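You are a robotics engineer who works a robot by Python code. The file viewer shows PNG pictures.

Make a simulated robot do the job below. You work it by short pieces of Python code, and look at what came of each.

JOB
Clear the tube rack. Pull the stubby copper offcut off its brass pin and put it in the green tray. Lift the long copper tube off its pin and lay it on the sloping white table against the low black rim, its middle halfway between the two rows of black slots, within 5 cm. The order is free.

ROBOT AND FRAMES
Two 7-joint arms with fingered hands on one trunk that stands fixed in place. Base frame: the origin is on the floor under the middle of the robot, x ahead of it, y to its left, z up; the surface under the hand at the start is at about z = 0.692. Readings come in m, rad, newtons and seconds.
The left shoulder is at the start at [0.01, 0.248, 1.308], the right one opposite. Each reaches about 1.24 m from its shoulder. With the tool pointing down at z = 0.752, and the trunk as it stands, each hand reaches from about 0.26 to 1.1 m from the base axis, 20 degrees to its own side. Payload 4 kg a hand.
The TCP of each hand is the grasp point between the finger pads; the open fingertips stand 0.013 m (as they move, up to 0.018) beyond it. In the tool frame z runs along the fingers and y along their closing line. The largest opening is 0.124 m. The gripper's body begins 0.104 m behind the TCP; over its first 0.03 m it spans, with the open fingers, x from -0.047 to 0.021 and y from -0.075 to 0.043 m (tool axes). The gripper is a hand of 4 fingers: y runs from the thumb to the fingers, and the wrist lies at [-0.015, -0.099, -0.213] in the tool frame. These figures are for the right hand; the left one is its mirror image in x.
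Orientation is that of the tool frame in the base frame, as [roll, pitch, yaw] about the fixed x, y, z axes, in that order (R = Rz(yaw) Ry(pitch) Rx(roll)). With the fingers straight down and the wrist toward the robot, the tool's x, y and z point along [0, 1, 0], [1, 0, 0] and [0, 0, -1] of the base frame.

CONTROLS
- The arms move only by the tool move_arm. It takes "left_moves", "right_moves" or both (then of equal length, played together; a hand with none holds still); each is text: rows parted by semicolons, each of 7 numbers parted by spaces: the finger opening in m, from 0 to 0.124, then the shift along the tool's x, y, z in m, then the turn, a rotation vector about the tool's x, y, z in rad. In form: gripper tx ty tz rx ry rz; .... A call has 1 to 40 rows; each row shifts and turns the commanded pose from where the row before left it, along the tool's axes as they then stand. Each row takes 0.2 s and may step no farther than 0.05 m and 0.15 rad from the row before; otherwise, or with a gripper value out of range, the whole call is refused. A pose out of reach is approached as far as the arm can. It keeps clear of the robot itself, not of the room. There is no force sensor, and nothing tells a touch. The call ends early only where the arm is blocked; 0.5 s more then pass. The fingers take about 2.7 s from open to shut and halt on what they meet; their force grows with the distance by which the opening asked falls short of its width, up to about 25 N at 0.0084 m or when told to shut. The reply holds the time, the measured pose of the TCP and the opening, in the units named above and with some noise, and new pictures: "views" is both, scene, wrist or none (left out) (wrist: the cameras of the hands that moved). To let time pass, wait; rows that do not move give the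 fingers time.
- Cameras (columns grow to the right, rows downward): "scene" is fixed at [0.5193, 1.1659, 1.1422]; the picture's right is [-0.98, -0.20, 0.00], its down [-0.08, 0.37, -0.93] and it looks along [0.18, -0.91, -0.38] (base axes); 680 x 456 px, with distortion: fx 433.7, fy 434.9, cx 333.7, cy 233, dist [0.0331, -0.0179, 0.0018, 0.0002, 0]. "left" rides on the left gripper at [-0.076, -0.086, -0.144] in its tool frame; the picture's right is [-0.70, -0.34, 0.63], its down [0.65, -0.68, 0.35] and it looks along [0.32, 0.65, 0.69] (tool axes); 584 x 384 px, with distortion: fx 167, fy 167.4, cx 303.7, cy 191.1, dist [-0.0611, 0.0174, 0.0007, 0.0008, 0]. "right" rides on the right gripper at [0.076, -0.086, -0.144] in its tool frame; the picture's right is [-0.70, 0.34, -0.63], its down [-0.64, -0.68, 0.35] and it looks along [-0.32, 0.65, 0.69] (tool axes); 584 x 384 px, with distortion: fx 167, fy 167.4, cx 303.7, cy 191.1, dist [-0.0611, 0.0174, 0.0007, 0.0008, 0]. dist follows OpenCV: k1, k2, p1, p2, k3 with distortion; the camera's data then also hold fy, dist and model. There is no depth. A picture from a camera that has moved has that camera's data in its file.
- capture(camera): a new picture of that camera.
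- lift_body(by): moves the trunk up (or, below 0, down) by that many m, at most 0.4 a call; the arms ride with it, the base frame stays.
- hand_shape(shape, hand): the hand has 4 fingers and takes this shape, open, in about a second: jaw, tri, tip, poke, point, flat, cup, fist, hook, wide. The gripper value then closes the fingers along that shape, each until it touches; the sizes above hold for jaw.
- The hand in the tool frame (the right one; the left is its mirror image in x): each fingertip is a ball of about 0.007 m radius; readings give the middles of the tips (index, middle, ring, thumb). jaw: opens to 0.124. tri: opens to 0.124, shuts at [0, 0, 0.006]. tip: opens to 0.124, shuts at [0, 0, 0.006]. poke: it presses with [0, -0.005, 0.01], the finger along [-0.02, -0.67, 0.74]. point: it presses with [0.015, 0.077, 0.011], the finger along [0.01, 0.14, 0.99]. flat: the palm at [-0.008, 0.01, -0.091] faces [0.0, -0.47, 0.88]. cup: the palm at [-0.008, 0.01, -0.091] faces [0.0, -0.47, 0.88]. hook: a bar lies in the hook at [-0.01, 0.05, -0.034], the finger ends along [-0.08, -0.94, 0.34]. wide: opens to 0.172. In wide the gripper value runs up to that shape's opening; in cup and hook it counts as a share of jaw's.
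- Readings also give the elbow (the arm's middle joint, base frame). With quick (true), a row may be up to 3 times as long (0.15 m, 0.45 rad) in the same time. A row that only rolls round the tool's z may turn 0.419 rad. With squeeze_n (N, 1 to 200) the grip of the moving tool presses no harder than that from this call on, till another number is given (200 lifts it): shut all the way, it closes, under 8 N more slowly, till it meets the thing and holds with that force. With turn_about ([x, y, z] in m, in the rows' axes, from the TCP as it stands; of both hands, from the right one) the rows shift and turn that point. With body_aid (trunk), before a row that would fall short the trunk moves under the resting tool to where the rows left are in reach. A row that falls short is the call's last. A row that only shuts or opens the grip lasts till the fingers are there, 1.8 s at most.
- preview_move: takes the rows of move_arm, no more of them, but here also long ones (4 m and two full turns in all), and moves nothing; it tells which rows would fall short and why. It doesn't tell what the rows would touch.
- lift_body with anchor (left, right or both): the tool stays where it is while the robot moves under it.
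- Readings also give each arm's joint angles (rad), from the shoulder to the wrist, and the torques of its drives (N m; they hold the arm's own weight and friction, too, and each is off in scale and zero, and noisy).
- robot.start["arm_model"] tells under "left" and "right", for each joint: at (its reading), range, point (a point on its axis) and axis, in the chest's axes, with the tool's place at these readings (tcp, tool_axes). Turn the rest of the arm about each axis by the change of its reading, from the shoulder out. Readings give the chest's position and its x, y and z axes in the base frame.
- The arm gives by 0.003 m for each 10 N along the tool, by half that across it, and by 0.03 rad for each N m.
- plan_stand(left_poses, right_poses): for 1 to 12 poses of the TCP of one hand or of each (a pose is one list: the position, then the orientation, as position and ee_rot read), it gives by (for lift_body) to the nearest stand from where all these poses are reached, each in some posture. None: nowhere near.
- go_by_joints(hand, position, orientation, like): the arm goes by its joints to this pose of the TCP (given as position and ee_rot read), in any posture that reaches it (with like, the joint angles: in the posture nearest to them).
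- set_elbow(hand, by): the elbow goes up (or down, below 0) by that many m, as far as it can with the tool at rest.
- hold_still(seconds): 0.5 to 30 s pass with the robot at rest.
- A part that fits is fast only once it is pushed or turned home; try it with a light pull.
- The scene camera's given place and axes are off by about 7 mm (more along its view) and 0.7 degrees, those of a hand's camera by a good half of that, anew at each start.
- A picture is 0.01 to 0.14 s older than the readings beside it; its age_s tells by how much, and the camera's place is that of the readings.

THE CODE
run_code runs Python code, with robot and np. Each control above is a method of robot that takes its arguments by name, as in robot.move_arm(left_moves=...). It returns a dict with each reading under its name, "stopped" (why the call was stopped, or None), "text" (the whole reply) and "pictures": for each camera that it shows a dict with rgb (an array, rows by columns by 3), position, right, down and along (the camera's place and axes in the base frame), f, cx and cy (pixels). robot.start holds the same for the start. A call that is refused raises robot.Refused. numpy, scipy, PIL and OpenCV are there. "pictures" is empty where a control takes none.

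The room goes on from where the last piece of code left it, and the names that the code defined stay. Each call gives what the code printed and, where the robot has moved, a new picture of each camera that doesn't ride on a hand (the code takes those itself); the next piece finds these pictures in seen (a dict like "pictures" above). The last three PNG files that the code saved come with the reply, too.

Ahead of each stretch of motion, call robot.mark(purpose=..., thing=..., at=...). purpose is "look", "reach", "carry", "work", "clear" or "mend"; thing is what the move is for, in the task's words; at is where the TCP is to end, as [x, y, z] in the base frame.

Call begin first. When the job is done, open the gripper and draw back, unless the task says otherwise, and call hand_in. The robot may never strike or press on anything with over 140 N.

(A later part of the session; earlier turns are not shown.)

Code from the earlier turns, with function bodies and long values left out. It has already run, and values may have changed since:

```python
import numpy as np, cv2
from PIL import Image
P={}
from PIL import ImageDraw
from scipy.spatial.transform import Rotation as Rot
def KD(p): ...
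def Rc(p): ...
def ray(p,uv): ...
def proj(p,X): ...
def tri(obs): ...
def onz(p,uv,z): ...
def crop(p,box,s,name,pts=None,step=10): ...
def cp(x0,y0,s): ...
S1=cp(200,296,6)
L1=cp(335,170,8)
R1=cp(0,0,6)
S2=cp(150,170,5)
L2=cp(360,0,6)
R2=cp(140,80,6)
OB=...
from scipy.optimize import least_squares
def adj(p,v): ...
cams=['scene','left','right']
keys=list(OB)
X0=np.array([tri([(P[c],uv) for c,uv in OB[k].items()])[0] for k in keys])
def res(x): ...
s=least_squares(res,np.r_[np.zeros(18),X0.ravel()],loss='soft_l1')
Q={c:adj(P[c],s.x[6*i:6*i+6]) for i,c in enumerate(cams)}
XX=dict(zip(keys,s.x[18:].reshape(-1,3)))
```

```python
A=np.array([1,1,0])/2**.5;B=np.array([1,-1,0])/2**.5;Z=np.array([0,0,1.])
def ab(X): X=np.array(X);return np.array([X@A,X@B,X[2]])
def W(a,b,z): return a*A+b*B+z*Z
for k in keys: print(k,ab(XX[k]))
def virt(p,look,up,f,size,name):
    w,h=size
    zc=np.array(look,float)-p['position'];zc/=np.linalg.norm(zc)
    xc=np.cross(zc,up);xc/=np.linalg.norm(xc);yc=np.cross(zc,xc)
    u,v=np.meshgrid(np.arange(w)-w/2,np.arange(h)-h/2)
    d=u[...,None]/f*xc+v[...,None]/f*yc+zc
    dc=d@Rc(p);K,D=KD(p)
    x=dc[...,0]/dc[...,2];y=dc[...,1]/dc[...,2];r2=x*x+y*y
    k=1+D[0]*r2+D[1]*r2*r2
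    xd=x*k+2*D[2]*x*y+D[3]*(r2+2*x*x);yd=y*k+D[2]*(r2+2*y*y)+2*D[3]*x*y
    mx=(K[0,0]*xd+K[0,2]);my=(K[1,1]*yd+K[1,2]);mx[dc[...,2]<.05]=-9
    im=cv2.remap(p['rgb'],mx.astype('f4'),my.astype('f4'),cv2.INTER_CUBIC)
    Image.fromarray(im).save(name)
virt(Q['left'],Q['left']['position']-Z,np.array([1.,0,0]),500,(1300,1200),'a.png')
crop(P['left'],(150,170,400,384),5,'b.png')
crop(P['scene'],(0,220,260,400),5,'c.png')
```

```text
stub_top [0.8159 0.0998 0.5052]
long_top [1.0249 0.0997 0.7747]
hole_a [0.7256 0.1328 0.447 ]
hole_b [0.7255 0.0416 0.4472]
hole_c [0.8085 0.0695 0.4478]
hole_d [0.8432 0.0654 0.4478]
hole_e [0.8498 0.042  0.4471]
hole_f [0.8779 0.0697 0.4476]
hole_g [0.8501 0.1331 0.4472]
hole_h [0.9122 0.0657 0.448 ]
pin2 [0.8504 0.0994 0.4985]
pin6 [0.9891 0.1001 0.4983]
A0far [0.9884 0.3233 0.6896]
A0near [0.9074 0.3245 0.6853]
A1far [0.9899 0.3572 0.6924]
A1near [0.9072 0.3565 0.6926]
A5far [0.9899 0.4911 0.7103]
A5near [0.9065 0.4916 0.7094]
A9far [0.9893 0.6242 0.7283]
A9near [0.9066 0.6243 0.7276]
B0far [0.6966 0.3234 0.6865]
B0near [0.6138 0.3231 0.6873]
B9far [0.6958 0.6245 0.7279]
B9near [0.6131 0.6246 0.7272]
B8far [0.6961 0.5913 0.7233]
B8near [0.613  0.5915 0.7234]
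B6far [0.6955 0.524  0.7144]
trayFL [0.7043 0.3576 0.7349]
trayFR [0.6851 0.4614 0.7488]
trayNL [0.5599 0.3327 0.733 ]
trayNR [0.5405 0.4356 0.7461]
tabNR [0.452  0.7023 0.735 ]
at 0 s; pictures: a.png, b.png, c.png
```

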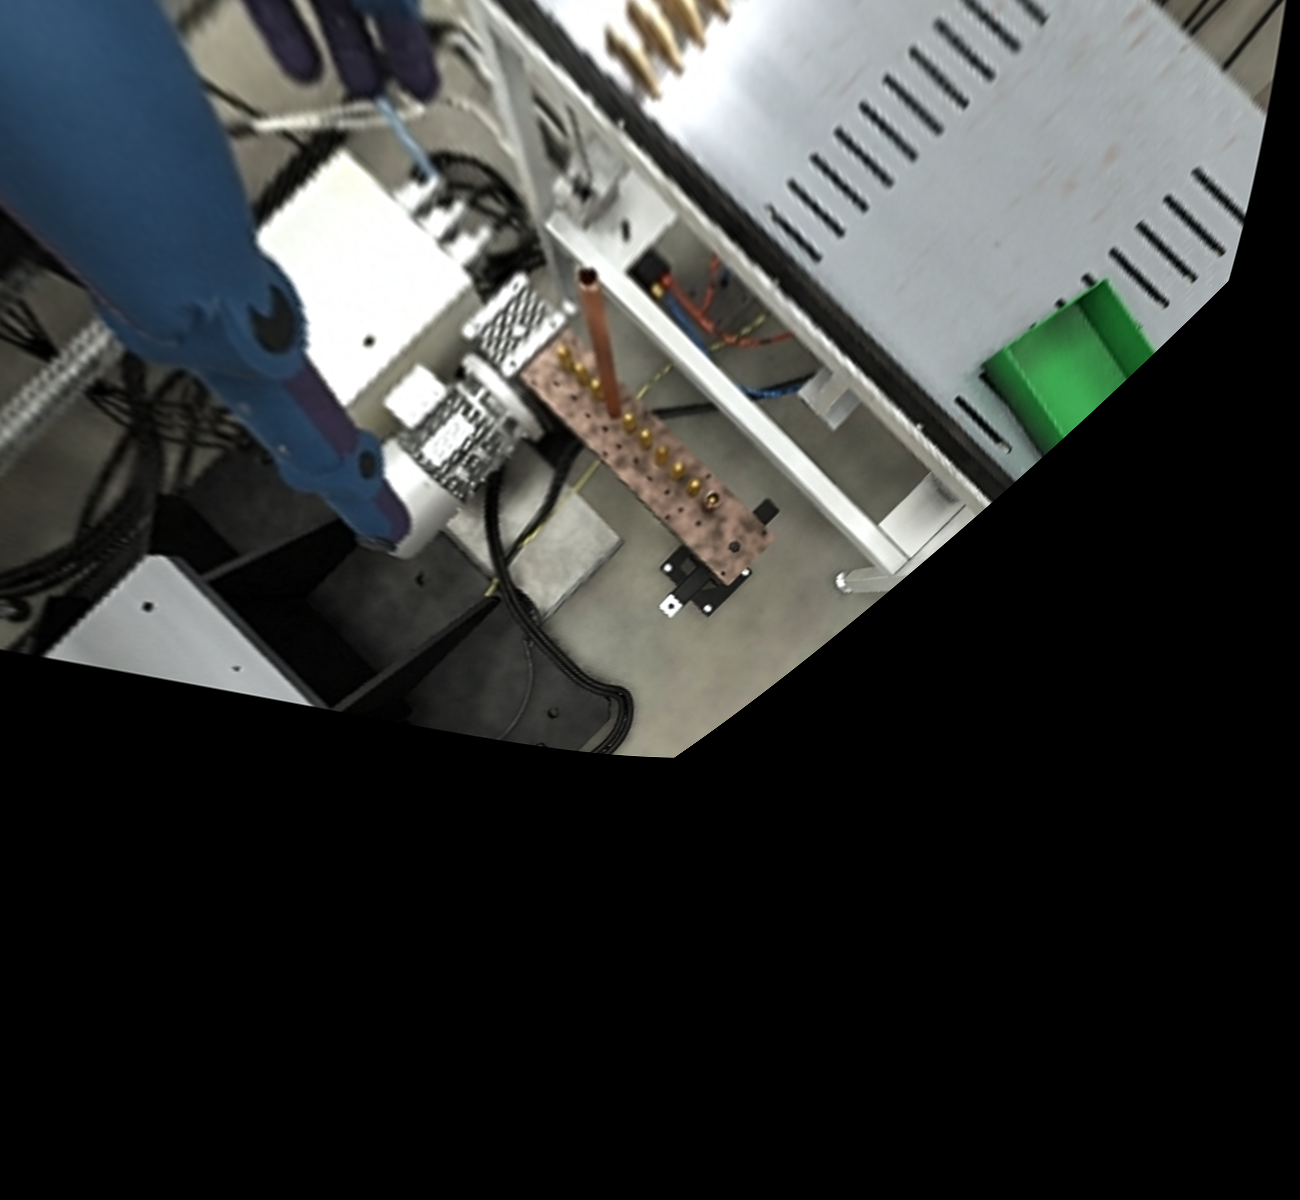

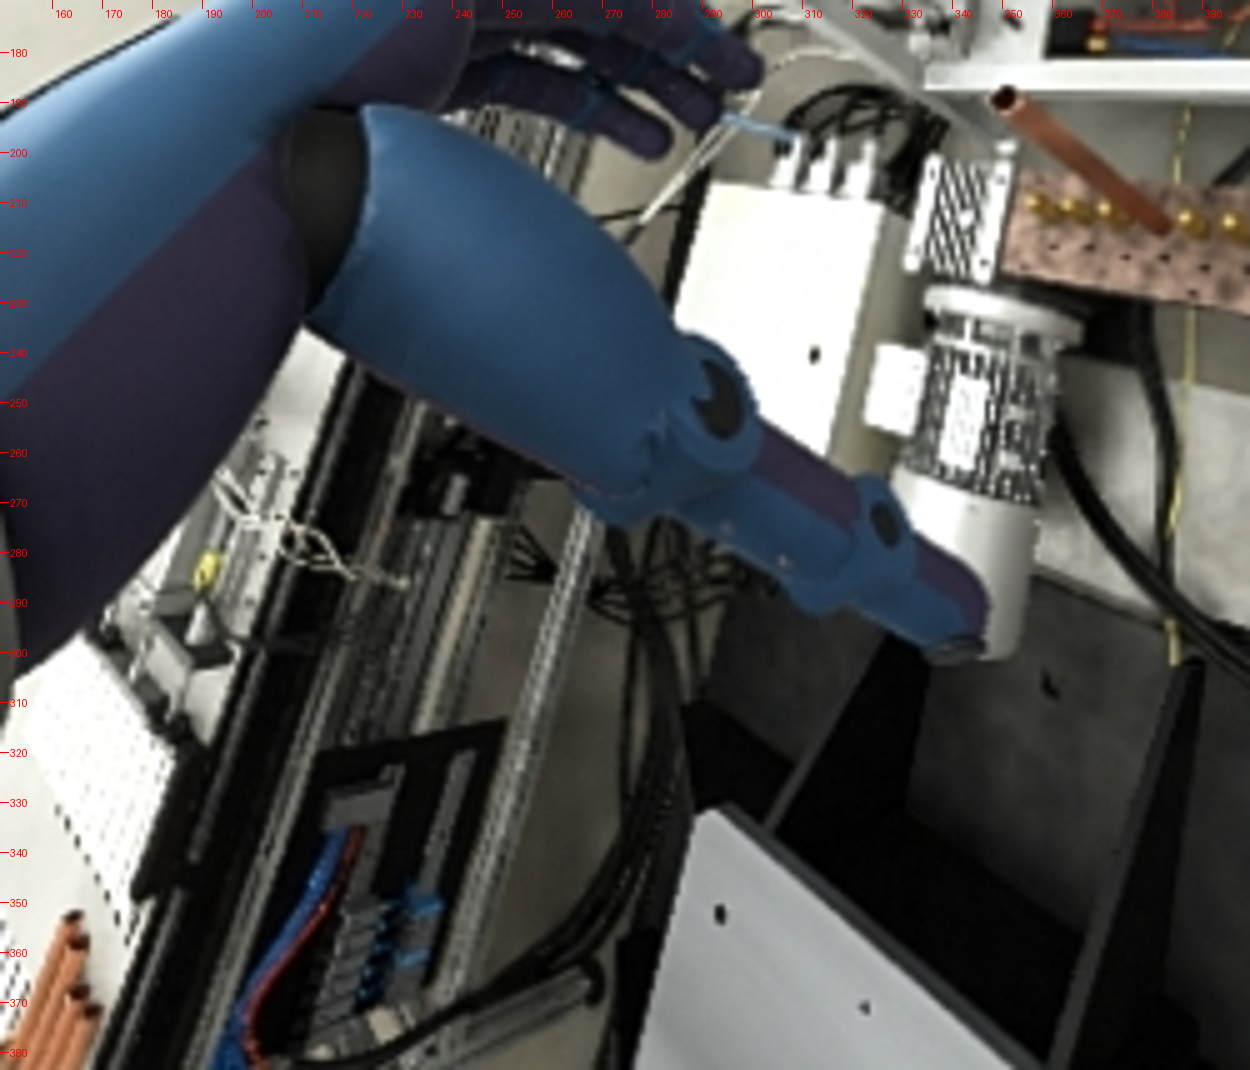

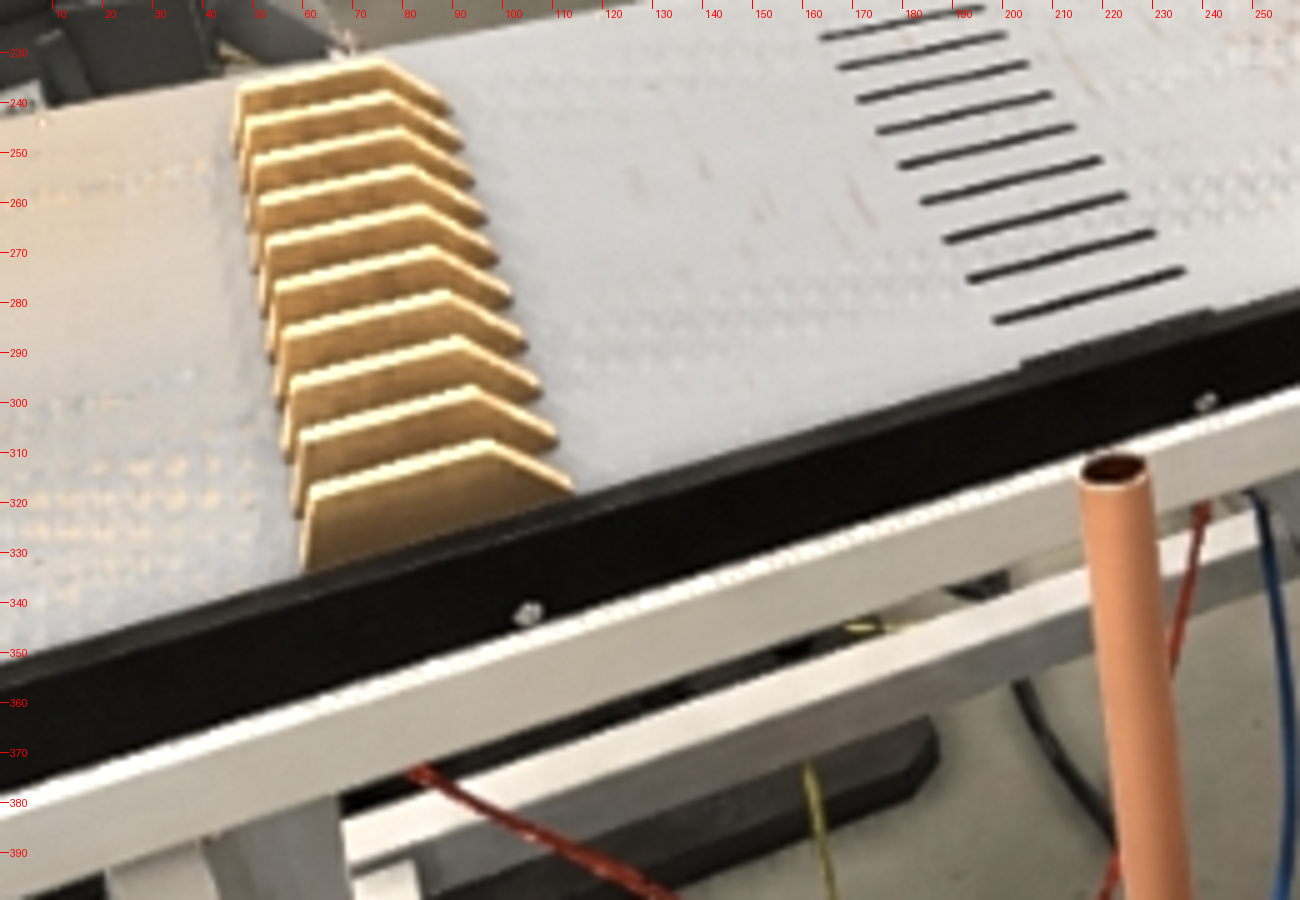

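```python
def bzline(p,uv):
    o,d=ray(p,uv);o=ab(o);d=ab(d);return o[1:],d[1:]/np.linalg.norm(d[1:])
def bz(obs):
    M0=np.zeros((2,2));b=np.zeros(2)
    for p,uv in obs:
        o,d=bzline(p,uv);M=np.eye(2)-np.outer(d,d);M0+=M;b+=M@o
    return np.linalg.solve(M0,b)
print('rim top inner',bz([(Q['scene'],S2(650,510)),(Q['right'],R2(106,520))]),bz([(Q['left'],L2(600,812)),(Q['right'],R2(106,520))]))
print('rim top outer',bz([(Q['scene'],S2(650,520)),(Q['right'],R2(62,520))]))
print(ab(tri([(Q['scene'],S2(1342,326)),(Q['right'],R2(86,1283))])[0]))
def ztab(b): return 0.6925+(b-0.3568)*(0.728-0.6925)/(0.6244-0.3568)
o,d=bzline(Q['right'],R2(106,520))
for t in np.linspace(.46,.52,7): print(o+d*t, ztab((o+d*t)[0]))
AM=robot.start['arm_model']
def chest(r): return np.array(r['chest position']),np.array(r['chest axes']).T
def fk(q,ch,h='left',full=False):
    m=AM[h];R=np.eye(3);t=np.zeros(3);pts=[];axs=[]
    for i in range(7):
        a=np.array(m['axis'][i]);a=a/np.linalg.norm(a);p=np.array(m['point'][i])
        pts.append(R@p+t);axs.append(R@a)
        Ri=Rot.from_rotvec(a*(q[i]-m['at'][i])).as_matrix()
        t=t+R@(p-Ri@p);R=R@Ri
    p=R@np.array(m['tcp'])+t;Rt=R@np.array(m['tool_axes']).T
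    c,C=ch
    if full: return C@p+c,C@Rt,np.array(pts)@C.T+c,np.array(axs)@C.T
    return C@p+c,C@Rt
ch0=chest(robot.start);q0=np.array(robot.start['left_joint angles'])
print(fk(q0,ch0))
rng=np.array(AM['left']['range'])
def ik(p,R,qi,ch,w=.003):
    def f(q):
        pp,RR=fk(q,ch);return np.r_[pp-p,.3*Rot.from_matrix(RR@R.T).as_rotvec(),w*(q-qi)]
    s=least_squares(f,np.clip(qi,rng[:,0]+.051,rng[:,1]-.051),bounds=(rng[:,0]+.05,rng[:,1]-.05))
    return s.x,np.linalg.norm(s.fun[:6])
def Rside(az,pitch=0):
    z=np.array([np.cos(az),np.sin(az),0]);x=-Z;y=np.cross(z,x)
    return np.array([x,y,z]).T@Rot.from_rotvec([0,pitch,0]).as_matrix()
Rdown=np.array([A,B,-Z]).T
for dz in [0,-.1,-.2]:
  ch=(ch0[0]+dz*Z,ch0[1])
  for az in [-45,-30,-15,0,15]:
    q,e=ik(W(1.025,.0998,.615),Rside(np.radians(az)),q0,ch);print(dz,az,q,round(e,4),fk(q,ch,full=True)[2][3])
  for nm,p in [('place',W(.8015,.34,.70)),('stub',W(.816,.1,.485)),('tray',W(.62,.40,.72))]:
    q,e=ik(p,Rdown,q0,ch);print(dz,nm,q,round(e,4),fk(q,ch,full=True)[2][3])
```

```text
rim top inner [0.2953 0.703 ] [0.2953 0.7008]
rim top outer [0.2814 0.7064]
[0.4421 0.2811 0.703 ]
[0.2949 0.7266] 0.6842870086413348
[0.2951 0.7166] 0.6843094376253867
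[0.2952 0.7066] 0.6843318666094385
[0.2954 0.6966] 0.6843542955934901
[0.2956 0.6866] 0.684376724577542
[0.2957 0.6766] 0.6843991535615938
[0.2959 0.6666] 0.6844215825456456
(array([0.5847, 0.6708, 1.0924]), array([[-0.0009,  1.    ,  0.0047],
       [ 1.    ,  0.001 ,  0.0028],
       [ 0.0028,  0.0047, -1.    ]]))
0 -45 [ 0.6315  0.4315  0.9871  0.1511  1.637  -1.023  -0.8159] 0.0204 [0.2974 0.4931 0.9487]
0 -30 [ 0.4652  0.5549 -0.5202  0.4283  0.5179  0.7235  1.8993] 0.0007 [0.2407 0.5065 0.9185]
0 -15 [ 0.3301  0.4753 -0.2114  0.6599  0.784   0.5605  1.4283] 0.0004 [0.1945 0.4791 0.8788]
0 0 [0.3126 0.3049 0.1158 0.7305 0.8938 0.5523 1.0326] 0.0003 [0.1964 0.4081 0.8483]
0 15 [0.3834 0.1645 0.3471 0.6949 0.9246 0.6781 0.7882] 0.0002 [0.2327 0.3454 0.8468]
0 place [ 0.4868  0.3916 -0.2467  1.2601  0.8852 -1.1799 -0.7507] 0.0001 [0.2676 0.4382 0.8966]
0 stub [ 0.2227  0.4473 -0.0157  1.0326  1.0967 -1.0183 -1.2711] 0.0001 [0.149  0.4723 0.8585]
0 tray [ 0.3642  0.3357 -0.4029  1.594   0.6952 -1.2005 -0.4059] 0.0 [0.2177 0.4057 0.8567]
-0.1 -45 [ 0.4964  0.2747  0.8794  0.7196  1.5615 -0.9939 -0.3864] 0.0001 [0.265  0.4161 0.7855]
-0.1 -30 [ 0.2755  0.7272 -0.4339  0.9413  0.8143  0.4585  1.6348] 0.0003 [0.1501 0.5822 0.8334]
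-0.1 -15 [ 0.1782  0.4899 -0.0111  1.0615  1.0156  0.3151  1.0813] 0.0002 [0.127  0.4923 0.7627]
-0.1 0 [0.2249 0.2064 0.3476 1.1074 1.0502 0.297  0.6565] 0.0002 [0.1561 0.3667 0.7219]
-0.1 15 [0.327  0.0303 0.5502 1.0839 1.0068 0.4412 0.4567] 0.0001 [0.206  0.2828 0.7262]
-0.1 place [ 0.5286  0.4423 -0.2491  1.4084  0.8993 -1.3103 -0.6273] 0.0 [0.2793 0.4624 0.8165]
-0.1 stub [ 0.1632  0.5423 -0.036   1.2953  1.0972 -1.1067 -1.0557] 0.0001 [0.1182 0.5152 0.7738]
-0.1 tray [ 0.4335  0.3695 -0.3971  1.7238  0.725  -1.3504 -0.3053] 0.0 [0.2462 0.4226 0.7773]
-0.2 -45 [ 0.4192  0.2431  0.7793  1.0507  1.4827 -0.9345 -0.0695] 0.0001 [0.2364 0.398  0.6631]
-0.2 -30 [ 0.3672  0.1277  0.7936  1.2171  1.4052 -0.6642 -0.0091] 0.0001 [0.2176 0.34   0.6388]
-0.2 -15 [0.1463 0.3688 0.2695 1.3163 1.7215 0.0461 0.1598] 0.0006 [0.1148 0.4445 0.6368]
-0.2 0 [ 0.2229  0.134   0.4606  1.3575  1.8412  0.1737 -0.2551] 0.0003 [0.1551 0.3335 0.6147]
-0.2 15 [ 0.4202 -0.1441  0.7985  1.3383  1.0578  0.1916  0.1221] 0.0001 [0.2446 0.1992 0.645 ]
-0.2 place [ 0.602   0.4779 -0.2451  1.5093  0.9261 -1.439  -0.5278] 0.0 [0.3028 0.4793 0.7439]
-0.2 stub [ 0.1481  0.6245 -0.0228  1.4889  1.1106 -1.2046 -0.8912] 0.0001 [0.1082 0.5513 0.6957]
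-0.2 tray [ 0.5318  0.3892 -0.3876  1.8135  0.7731 -1.4961 -0.2164] 0.0 [0.2856 0.4325 0.7058]
at 0 s; pictures: none, as the robot has not moved
```

```python
from scipy.interpolate import CubicSpline, PchipInterpolator
from scipy.spatial.transform import Slerp, RotationSpline
def pose(r,h='left'): return np.array(r[h+'_position']),Rot.from_euler('xyz',r[h+'_ee_rot']).as_matrix()
last=robot.start
def path(p0,R0,g0,wps,v=.04,w=.12,ease=2):
    ps=np.array([p0]+[x[0] for x in wps]);Rs=Rot.from_matrix([R0]+[x[1] for x in wps]);gs=[g0]+[x[2] for x in wps]
    d=np.maximum(np.linalg.norm(np.diff(ps,axis=0),axis=1)/v,(Rs[:-1].inv()*Rs[1:]).magnitude()/w)
    t=np.r_[0,np.cumsum(np.maximum(d,1e-3))]
    fp=PchipInterpolator(t,np.array([ab(p) for p in ps]));fr=Slerp(t,Rs)
    tt=np.linspace(0,t[-1],600);pp=fp(tt);rr=fr(tt)
    s=np.r_[0,np.cumsum(np.maximum(np.linalg.norm(np.diff(pp,axis=0),axis=1)/v,(rr[:-1].inv()*rr[1:]).magnitude()/w)+1e-9)]
    n=max(1,int(np.ceil(s[-1]+ease)))
    wt=np.array([min(1,(i+1)/(ease+1),(n-i)/(ease+1)) for i in range(n)])
    ts=np.clip(np.interp(np.cumsum(wt)/wt.sum()*s[-1],s,tt),0,t[-1])
    return [(W(*fp(x)),fr(x).as_matrix(),float(np.interp(x,t,gs))) for x in ts]
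def rows(p0,R0,pts):
    out=[]
    for p,R,g in pts:
        out.append(' '.join('%.5f'%x for x in np.r_[g,R0.T@(p-p0),Rot.from_matrix(R0.T@R).as_rotvec()]));p0,R0=p,R
    return '; '.join(out)
def show(r):
    p,R=pose(r);print('stopped',r['stopped'],'t',r['t'],'abz',ab(p),'xyz',p,'w',r['left_gripper_width'])
    print(' q',r['left_joint angles'],'tau',r['left_joint torques'],'elbow',r['left_elbow'],'chest',r['chest position']);print(' tips',r['left_fingertips'])
TL=W(1.0249,.0998,.612)
Rg=Rside(np.radians(-20))
p0,R0=pose(last)
sl=Slerp([0,1],Rot.from_matrix([R0,Rg]))
wps=[(TL-.16*Rg[:,2]+.13*Z,sl(.8).as_matrix(),.09),(TL-.075*Rg[:,2],Rg,.075)]
pts=path(p0,R0,.1235,wps)
print(len(pts))
q=q0
for p,R,g in pts:
    q,e=ik(p,R,q,ch0);f=fk(q,ch0,full=True);print(ab(p),round(g,3),q.round(2),round(e,4),ab(f[2][5]))
Rp=np.array([A,B*np.cos(.132)+Z*np.sin(.132),-Z*np.cos(.132)+B*np.sin(.132)]).T
more=[(TL,Rg,.075),(TL+.07*Z,Rg,.02),(W(.8015,.3,.82),Rp,.02),(W(.8015,.337,.703),Rp,.02),(W(.8015,.3,.8),Rp,.02),(W(.816,.1,.7),Rdown,.02),(W(.816,.1,.48),Rdown,.02),(W(.816,.1,.8),Rdown,.02),(W(.62,.4,.8),Rdown,.02),(W(.62,.4,.72),Rdown,.02)]
print(robot.preview_move(left_moves=rows(p0,R0,pts+more))['text'])
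```

```text
19
[ 0.8924 -0.063   1.0765] 0.123 [ 0.12  0.96  0.39  1.88  1.02 -1.52  0.07] 0.0 [ 0.8331 -0.1493  1.2876]
[ 0.894  -0.0629  1.0618] 0.121 [ 0.09  0.92  0.43  1.87  1.01 -1.48  0.09] 0.0 [ 0.8336 -0.1608  1.2674]
[ 0.897  -0.0627  1.0391] 0.118 [ 0.06  0.84  0.48  1.87  1.   -1.42  0.11] 0.0 [ 0.8338 -0.1771  1.2351]
[ 0.9005 -0.0622  1.0154] 0.116 [ 0.04  0.77  0.53  1.85  1.   -1.36  0.13] 0.0 [ 0.8335 -0.1919  1.2003]
[ 0.9045 -0.0616  0.9909] 0.113 [ 0.02  0.7   0.56  1.83  0.99 -1.3   0.14] 0.0 [ 0.8326 -0.2051  1.1633]
[ 0.9091 -0.0607  0.9656] 0.111 [ 0.01  0.63  0.6   1.81  1.   -1.23  0.14] 0.0 [ 0.8313 -0.2165  1.1243]
[ 0.914  -0.0596  0.9396] 0.108 [ 0.    0.56  0.63  1.78  1.01 -1.16  0.14] 0.0 [ 0.8295 -0.2259  1.0835]
[ 0.9194 -0.0583  0.9129] 0.105 [ 0.01  0.49  0.66  1.74  1.03 -1.09  0.13] 0.0 [ 0.8273 -0.2331  1.0412]
[ 0.9251 -0.0568  0.8856] 0.103 [ 0.01  0.43  0.68  1.7   1.06 -1.02  0.12] 0.0 [ 0.8247 -0.238   0.9978]
[ 0.9311 -0.055   0.8577] 0.1 [ 0.02  0.37  0.71  1.64  1.1  -0.95  0.09] 0.0 [ 0.8218 -0.2405  0.9533]
[ 0.9374 -0.053   0.8294] 0.098 [ 0.04  0.32  0.74  1.58  1.15 -0.89  0.05] 0.0 [ 0.8187 -0.2405  0.9082]
[ 0.9439 -0.0506  0.8005] 0.095 [ 0.06  0.27  0.77  1.52  1.22 -0.83 -0.  ] 0.0 [ 0.8154 -0.238   0.8627]
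[ 0.9506 -0.0481  0.7713] 0.093 [ 0.09  0.22  0.8   1.44  1.3  -0.78 -0.08] 0.0 [ 0.8121 -0.233   0.8171]
[ 0.9574 -0.0452  0.7416] 0.09 [ 0.13  0.18  0.85  1.35  1.4  -0.75 -0.16] 0.0 [ 0.8089 -0.2256  0.7716]
[ 0.9663 -0.0331  0.7059] 0.086 [ 0.19  0.14  0.9   1.23  1.5  -0.73 -0.29] 0.0 [ 0.8084 -0.2072  0.7217]
[ 0.9753 -0.013   0.6736] 0.082 [ 0.26  0.11  0.96  1.11  1.59 -0.72 -0.41] 0.0 [ 0.8094 -0.1802  0.6778]
[0.9842 0.0095 0.6428] 0.078 [ 0.33  0.1   1.03  0.97  1.68 -0.73 -0.55] 0.0 [ 0.8111 -0.1503  0.637 ]
[0.9902 0.0245 0.6224] 0.076 [ 0.39  0.1   1.08  0.85  1.74 -0.75 -0.66] 0.0 [ 0.8125 -0.1298  0.6103]
[0.9932 0.0318 0.612 ] 0.075 [ 0.41  0.11  1.11  0.79  1.77 -0.76 -0.71] 0.0 [ 0.8133 -0.1195  0.5969]
every row is in reach
left fingertips at the last pose, as now bent (base frame): [[0.766, 0.101, 0.718], [0.778, 0.113, 0.718], [0.79, 0.124, 0.723], [0.674, 0.204, 0.721]]
at 0 s; pictures: scene
```

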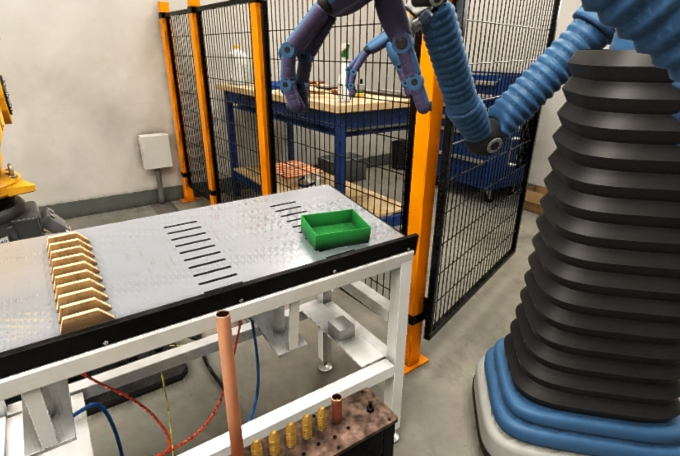

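```python
def snap(c,n=5):
    rs=[robot.capture(camera=c) for i in range(n)];ps=[r['pictures'][c] for r in rs]
    q=dict(ps[0]);q['rgb']=np.mean([p['rgb'] for p in ps],axis=0).round().astype('u1')
    for k in ['position','right','down','along']: q[k]=np.mean([p[k] for p in ps],axis=0)
    return q
V={}
V['s0']=snap('scene');V['l0']=snap('left');V['r0']=snap('right')
print(V['l0']['position'],P['left']['position'])
robot.mark(purpose='reach',thing='long copper tube',at=[float(x) for x in TL])
last=robot.move_arm(left_moves=rows(p0,R0,pts),views='none')
cmd=pts[-1]
show(last);print('err',pose(last)[0]-cmd[0],Rot.from_matrix(pose(last)[1]@cmd[1].T).as_rotvec())
V['l1']=snap('left');V['s1']=snap('scene');RD={'1':last}
crop(V['l1'],(0,0,584,384),2,'a.png',step=50)
```

```text
[0.5031 0.5995 1.2276] [0.5031 0.5995 1.2276]
stopped None t 5.0 abz [0.995  0.0307 0.6172] xyz [0.7253 0.6819 0.6172] w 0.0742
 q [0.387, 0.105, 1.065, 0.84, 1.792, -0.735, -0.675] tau [25.68, 20.07, -5.31, 12.51, -0.04, 0.1, 0.36] elbow [0.2203, 0.3322, 0.8377] chest [-0.0249, 0.0029, 1.3075]
 tips [[-0.0082, 0.044, 0.0047], [0.0089, 0.0438, 0.0052], [0.0247, 0.0462, 0.001], [0.0, -0.0444, 0.0049]]
err [0.0005 0.0021 0.0052] [0.0008 0.0016 0.0001]
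at 5 s; pictures: scene, a.png
```

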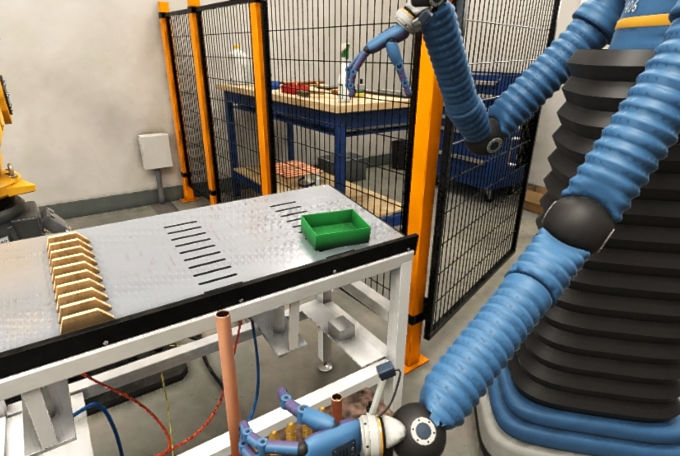

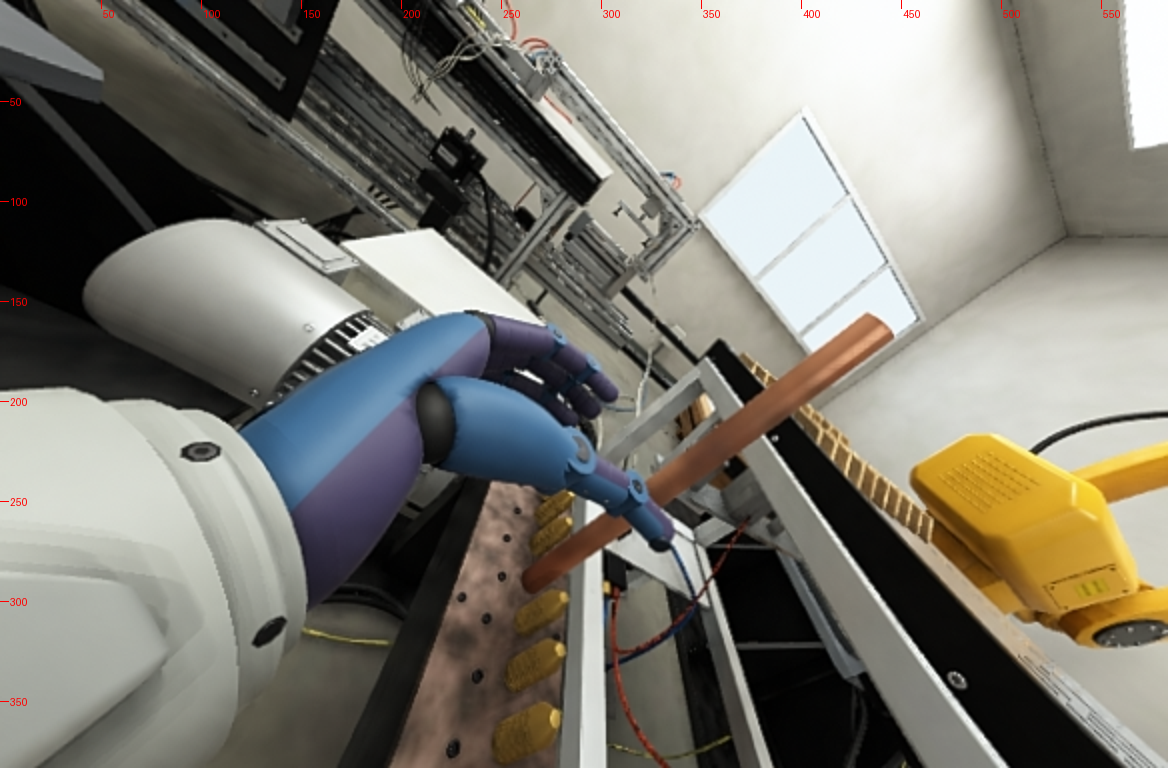

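```python
def tocam(p,v):
    R=Rc(p);return np.r_[R.T@v[:3],R.T@v[3:]]
def adjc(p,v):
    R=Rc(p);return adj(p,np.r_[R@v[:3],R@v[3:]])
MC={c:tocam(P[c],s.x[6*i:6*i+6]) for i,c in enumerate(cams)}
def tipsW(r,h='left'):
    p,R=pose(r,h);return np.array(r[h+'_fingertips'])@R.T+p
q1=adjc(V['l1'],MC['left'])
pp=[W(1.0249,.0998,z) for z in np.linspace(.4475,.7747,9)]+[W(.8159+.0348*i,.0998,.4985) for i in range(3,10)]+list(tipsW(last))
crop(V['l1'],(210,140,460,384),5,'a.png',proj(q1,pp))
crop(V['s1'],(200,340,420,456),6,'b.png',proj(Q['scene'],pp))
crop(V['s0'],(270,20,450,130),7,'c.png',proj(Q['scene'],np.r_[tipsW(robot.start),tipsW(robot.start,'right')]))
```

```text
at 5 s; pictures: a.png, b.png, c.png
```

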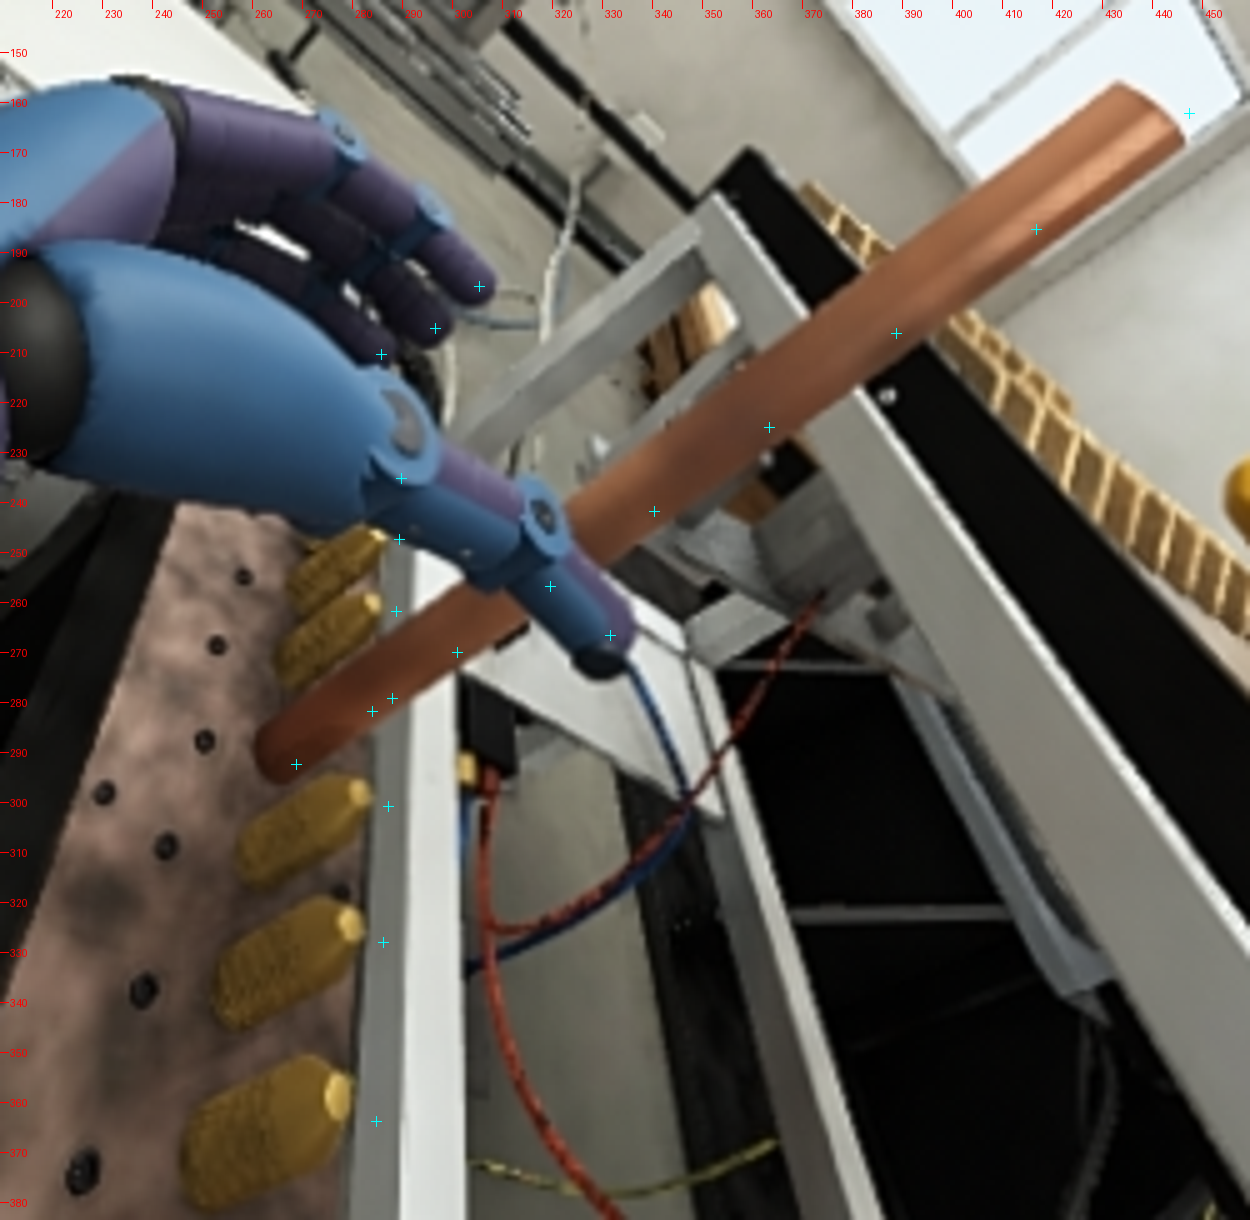

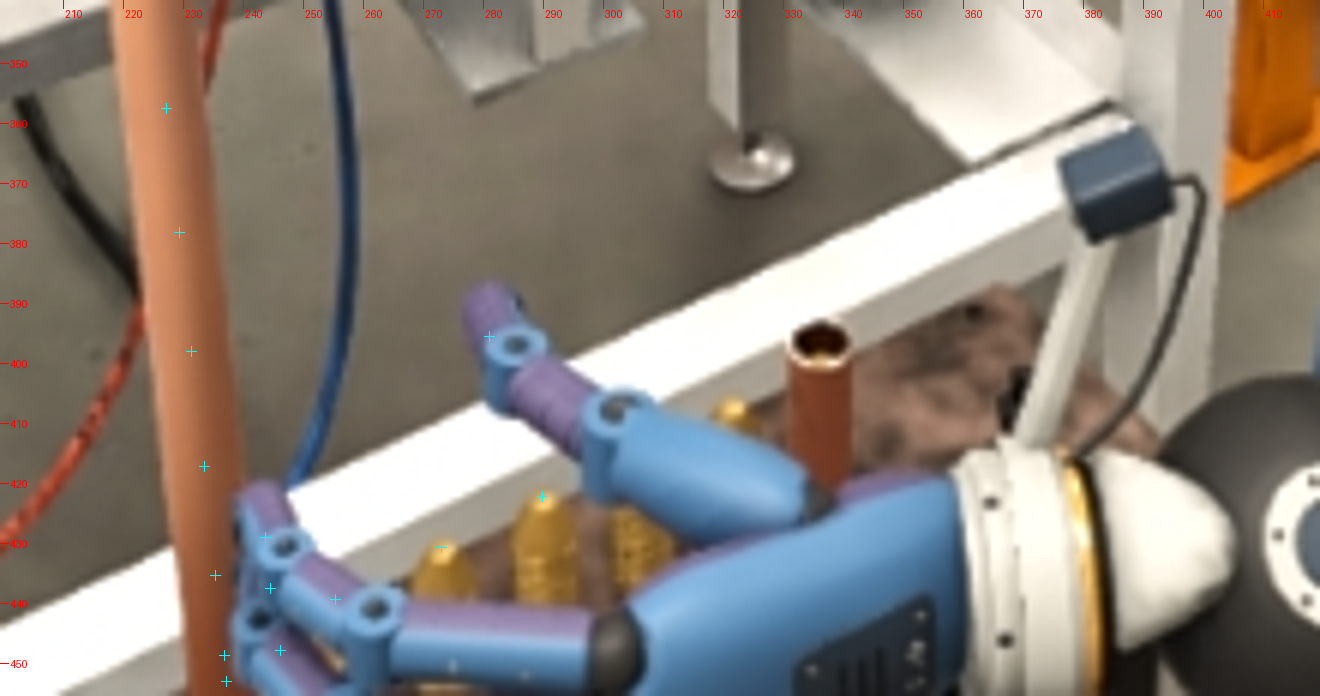

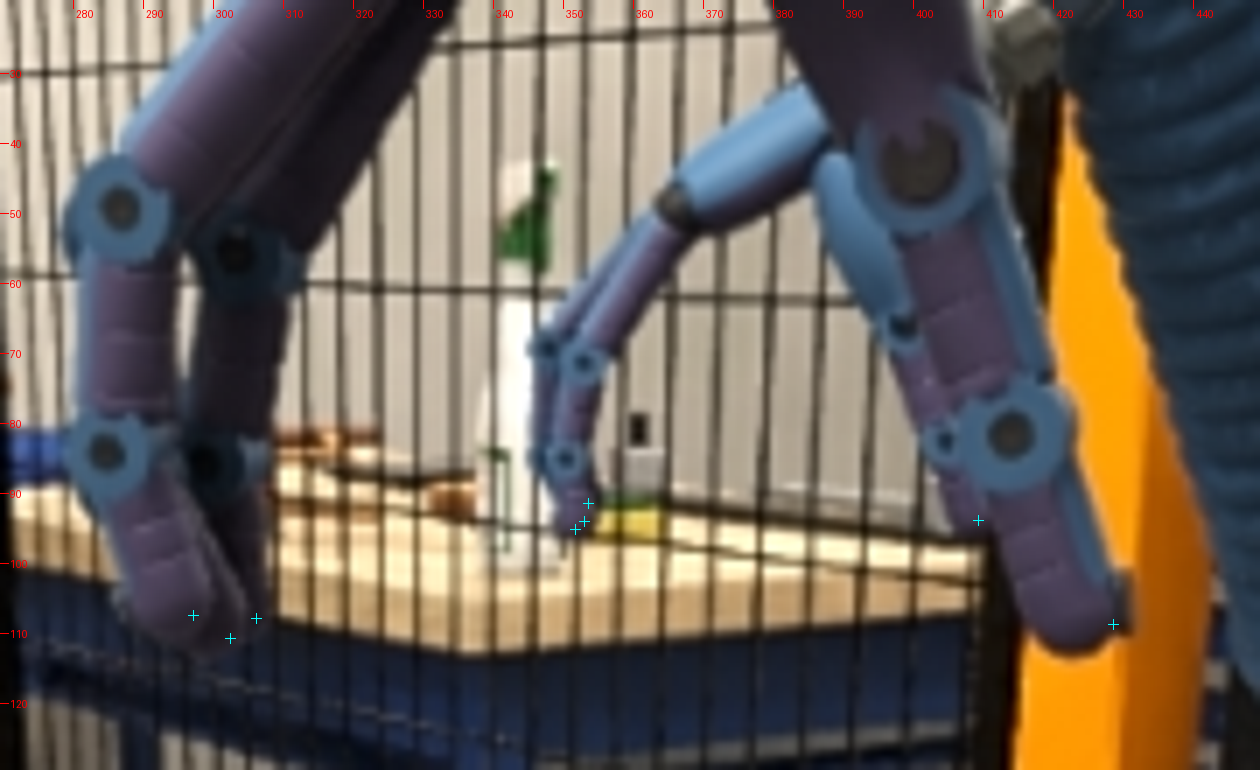

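```python
L3=cp(210,140,5);S3=cp(200,340,6);S4=cp(270,20,7)
ren={'scene':'s0','left':'l0','right':'r0'}
O={k:{ren[c]:uv for c,uv in o.items()} for k,o in OB.items()}
O['long_top']['l1']=L3(1151.5,110)
O['pin6']['l1']=L3(359,795)
O['pin5']={'s0':S1(443,809),'l1':L3(349,922),'r0':R1(380,729),'l0':L1(486,354)}
O['pin4']={'s0':S1(545,761),'l1':L3(338,1095),'r0':R1(372,790)}
O['hole_h']['l1']=L3(82,1171)
O['hole_i']={'l0':L1(519,431),'r0':R1(304,790),'l1':L3(143,991)}
O['hole_j']={'l0':L1(448,429),'r0':R1(296,725),'l1':L3(166,846)}
O['hole_k']={'l0':L1(384,411),'r0':R1(320,670),'l1':L3(205,741)}
O['hole_l']={'l0':L1(322,411),'r0':R1(308,610),'l1':L3(217,645)}
O['hole_m']={'l0':L1(264,396),'l1':L3(243,577)}
O['hole_o']={'l0':L1(430,469),'r0':R1(185,692),'l1':L3(105,793)}
O['screw1']={'s0':cp(0,220,5)(529,613),'l1':L3(887,396)}
O['screw2']={'s0':S2(457,652),'l1':cp(0,0,2)(958,680),'l0':L2(228,914)}
RD['0']=robot.start
Lb=cp(150,170,5)
# (view, reading, hand, finger, uv, sigma)
FT=[('l1','1','left',0,L3(474,283),.7),('l1','1','left',1,L3(431,326),.7),('l1','1','left',3,L3(603,643),.9),
    ('l0','0','left',0,Lb(741,68),.7),('l0','0','left',1,Lb(700,109),.7),('l0','0','left',2,Lb(650,138),.7),('l0','0','left',3,Lb(955,627),1.2),
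    ('s0','1','left',3,S3(490,308),.7),('s0','1','left',0,S3(263,503),.7),
    ('s0','0','left',3,S4(1072,612),.7),('s0','0','left',2,S4(170,603),.7),('s0','0','right',0,S4(574,517),.7),
    ('r0','0','right',0,R2(1015,625),.8),('r0','0','right',1,R2(1068,667),.8)]
def BA(sp=.001,sr=.002,verbose=True):
    ks=list(O);views=sorted({v for o in O.values() for v in o});hv=[v for v in views if v[0]!='s']
    cam={'s':0,'l':1,'r':2};n0=18+6*len(hv)
    X0=np.array([tri([(V[v],uv) for v,uv in O[k].items()])[0] for k in ks])
    def corr(x,v):
        e=x[18+6*hv.index(v):24+6*hv.index(v)];c=pose(RD[v[1:]],'left' if v[0]=='l' else 'right')[0]
        R=Rot.from_rotvec(e[3:]).as_matrix();return (lambda X:(X-c)@R.T+c+e[:3]),e
    def build(x):
        Q={}
        for v in views:
            q=adjc(V[v],x[6*cam[v[0]]:6*cam[v[0]]+6])
            if v in hv:
                f,e=corr(x,v);q=adj(q,np.r_[f(q['position'])-q['position'],e[3:]])
            Q[v]=q
        return Q
    idx={v:[i for i,k in enumerate(ks) if v in O[k]] for v in views}
    uvs={v:np.array([O[ks[i]][v] for i in idx[v]]) for v in views}
    def res(x,rep=False):
        Q=build(x);X=x[n0:].reshape(-1,3);r=[]
        for v in views:
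            e=proj(Q[v],X[idx[v]])-uvs[v];r+=list(e.ravel()/.4)
            if rep: print(v,'rms',np.sqrt((e**2).mean()).round(2),[(ks[idx[v][j]],e[j].round(1)) for j in range(len(e)) if np.abs(e[j]).max()>1])
        for v,rd,h,i,uv,sg in FT:
            T=corr(x,h[0]+rd)[0](tipsW(RD[rd],h)[i]);e=proj(Q[v],T)[0]-uv;r+=list(e/sg)
            if rep: print(' tip',v,rd,h,i,e.round(1))
        for i in range(3):
            f=1 if i==0 else .55
            r+=list(x[6*i:6*i+3]/(.005*f))+list(x[6*i+3:6*i+6]/(np.radians(.5)*f))
        for j in range(len(hv)): r+=list(x[18+6*j:21+6*j]/sp)+list(x[21+6*j:24+6*j]/sr)
        return np.array(r)
    s=least_squares(res,np.r_[np.zeros(n0),X0.ravel()],loss='soft_l1',f_scale=1.5,x_scale=.003)
    if verbose: res(s.x,True)
    print('cost',s.cost,hv);print(s.x[:n0].reshape(-1,6))
    return build(s.x),dict(zip(ks,s.x[n0:].reshape(-1,3))),s.x[:18].reshape(3,6),{v:corr(s.x,v)[1] for v in hv}
for sp,sr in [(.0005,.001),(.004,.005)]:
    QQ,XX,MM,EE=BA(sp,sr)
    for k in ['long_top','stub_top','pin6','hole_h','A1far','B9far']: print(k,ab(XX[k]),ab(XX[k]-EE['l1'][:3]))
```

```text
l0 rms 0.18 []
l1 rms 0.1 []
r0 rms 0.12 []
s0 rms 0.12 []
 tip l1 1 left 0 [-0.2 -1.1]
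 tip l1 1 left 1 [-0.3 -1.2]
 tip l1 1 left 3 [-1.  -4.3]
 tip l0 0 left 0 [0.6 1. ]
 tip l0 0 left 1 [1.1 1.1]
 tip l0 0 left 2 [0.5 0.8]
 tip l0 0 left 3 [ 0.3 -0.3]
 tip s0 1 left 3 [-0.3 -0. ]
 tip s0 1 left 0 [0.5 0.2]
 tip s0 0 left 3 [ 1.  -0.3]
 tip s0 0 left 2 [-0.1  0.2]
 tip s0 0 right 0 [-0.1 -0.2]
 tip r0 0 right 0 [ 0.  -0.5]
 tip r0 0 right 1 [0.2 0.8]
cost 37.0861129183492 ['l0', 'l1', 'r0']
[[ 0.0049  0.0018 -0.0081 -0.0164 -0.0053 -0.0016]
 [ 0.0031  0.0003 -0.0068 -0.0005 -0.0028  0.0029]
 [-0.0031  0.0013  0.0037  0.0017  0.0023 -0.0053]
 [ 0.0001  0.0001  0.0002  0.0001 -0.0002 -0.0003]
 [-0.     -0.0002  0.     -0.0001  0.0002  0.    ]
 [ 0.      0.0001 -0.0002 -0.0002 -0.0001  0.0002]]
long_top [1.0262 0.0975 0.7699] [1.0264 0.0973 0.7699]
stub_top [0.8171 0.0972 0.497 ] [0.8173 0.0971 0.497 ]
pin6 [0.9917 0.0972 0.4901] [0.9919 0.0971 0.4901]
hole_h [0.9145 0.0628 0.4399] [0.9147 0.0627 0.4399]
A1far [0.9927 0.3568 0.6866] [0.9929 0.3567 0.6866]
B9far [0.6974 0.6276 0.7203] [0.6976 0.6275 0.7203]
l0 rms 0.18 []
l1 rms 0.1 []
r0 rms 0.12 []
s0 rms 0.12 []
 tip l1 1 left 0 [-0.3 -1.1]
 tip l1 1 left 1 [-0.4 -1.2]
 tip l1 1 left 3 [-0.8 -3.8]
 tip l0 0 left 0 [0.5 1. ]
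 tip l0 0 left 1 [0.9 1.1]
 tip l0 0 left 2 [0.3 0.8]
 tip l0 0 left 3 [0.5 0.4]
 tip s0 1 left 3 [-0.2 -0.2]
 tip s0 1 left 0 [0.6 0.3]
 tip s0 0 left 3 [ 1.3 -0.2]
 tip s0 0 left 2 [-0.4 -0. ]
 tip s0 0 right 0 [-0.3  0.3]
 tip r0 0 right 0 [-0.1 -0.5]
 tip r0 0 right 1 [0.1 0.8]
cost 33.835005613484526 ['l0', 'l1', 'r0']
[[ 0.0025  0.0014 -0.0045 -0.0157 -0.0026 -0.0014]
 [ 0.0026 -0.     -0.0059 -0.0018 -0.0001  0.002 ]
 [-0.0026  0.0009  0.0033 -0.0001  0.0012 -0.0021]
 [ 0.0015 -0.0008 -0.0001  0.0009 -0.0016 -0.0034]
 [ 0.0005 -0.0025  0.0012 -0.0002  0.0033  0.0001]
 [ 0.      0.0009 -0.0012 -0.0037 -0.0015  0.0012]]
long_top [1.0251 0.0992 0.7706] [1.0265 0.0971 0.7693]
stub_top [0.8165 0.0986 0.4989] [0.8179 0.0964 0.4977]
pin6 [0.9903 0.0989 0.4919] [0.9918 0.0967 0.4906]
hole_h [0.9135 0.0646 0.4418] [0.9149 0.0624 0.4406]
A1far [0.9911 0.3572 0.6878] [0.9925 0.355  0.6866]
B9far [0.6963 0.6263 0.7218] [0.6977 0.6241 0.7206]
at 5 s; pictures: none, as the robot has not moved
```

```python
QQ,XX,MM,EE=BA(.001,.002,False)
def ball(p,c,r=.007,n=12):
    d=c-p['position'];d/=np.linalg.norm(d);u=np.cross(d,[.3,.5,.8]);u/=np.linalg.norm(u);v=np.cross(d,u)
    return [c+r*(u*np.cos(t)+v*np.sin(t)) for t in np.linspace(0,2*np.pi,n,endpoint=False)]
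def cyl(p,c0,c1,r=.01,n=9):
    ax=(c1-c0)/np.linalg.norm(c1-c0);u=np.cross(ax,c0-p['position']);u/=np.linalg.norm(u)
    return [c0+(c1-c0)*t+s_*r*u for t in np.linspace(0,1,n) for s_ in(-1,1)]
T=XX['long_top'];print(ab(T),ab(XX['stub_top']));Tb=T.copy();Tb[2]=XX['hole_h'][2]
q1=QQ['l1']
pp=cyl(q1,Tb,T)+sum([ball(q1,c) for c in tipsW(last)],[])
crop(V['l1'],(250,145,455,305),7,'a.png',proj(q1,pp))
q=QQ['s0']
crop(V['s1'],(200,300,360,456),7,'b.png',proj(q,cyl(q,Tb,T)+sum([ball(q,c) for c in tipsW(last)],[])))
for i in range(3):
    r=robot.capture(camera='left');print(r.keys())
```

```text
cost 36.189946263685506 ['l0', 'l1', 'r0']
[[ 0.0044  0.0016 -0.0077 -0.0164 -0.0045 -0.0016]
 [ 0.003   0.0001 -0.0066 -0.0008 -0.0018  0.003 ]
 [-0.003   0.0012  0.0033  0.0011  0.0022 -0.0044]
 [ 0.0003  0.0002  0.0004  0.0003 -0.0006 -0.0009]
 [-0.0001 -0.0006  0.0001 -0.0003  0.0007  0.0001]
 [-0.      0.0002 -0.0005 -0.0008 -0.0003  0.0005]]
[1.026  0.0977 0.77  ] [0.817  0.0973 0.4974]
dict_keys(['stopped', 'text', 'taken', 'pictures'])
dict_keys(['stopped', 'text', 'taken', 'pictures'])
dict_keys(['stopped', 'text', 'taken', 'pictures'])
at 5 s; pictures: a.png, b.png
```

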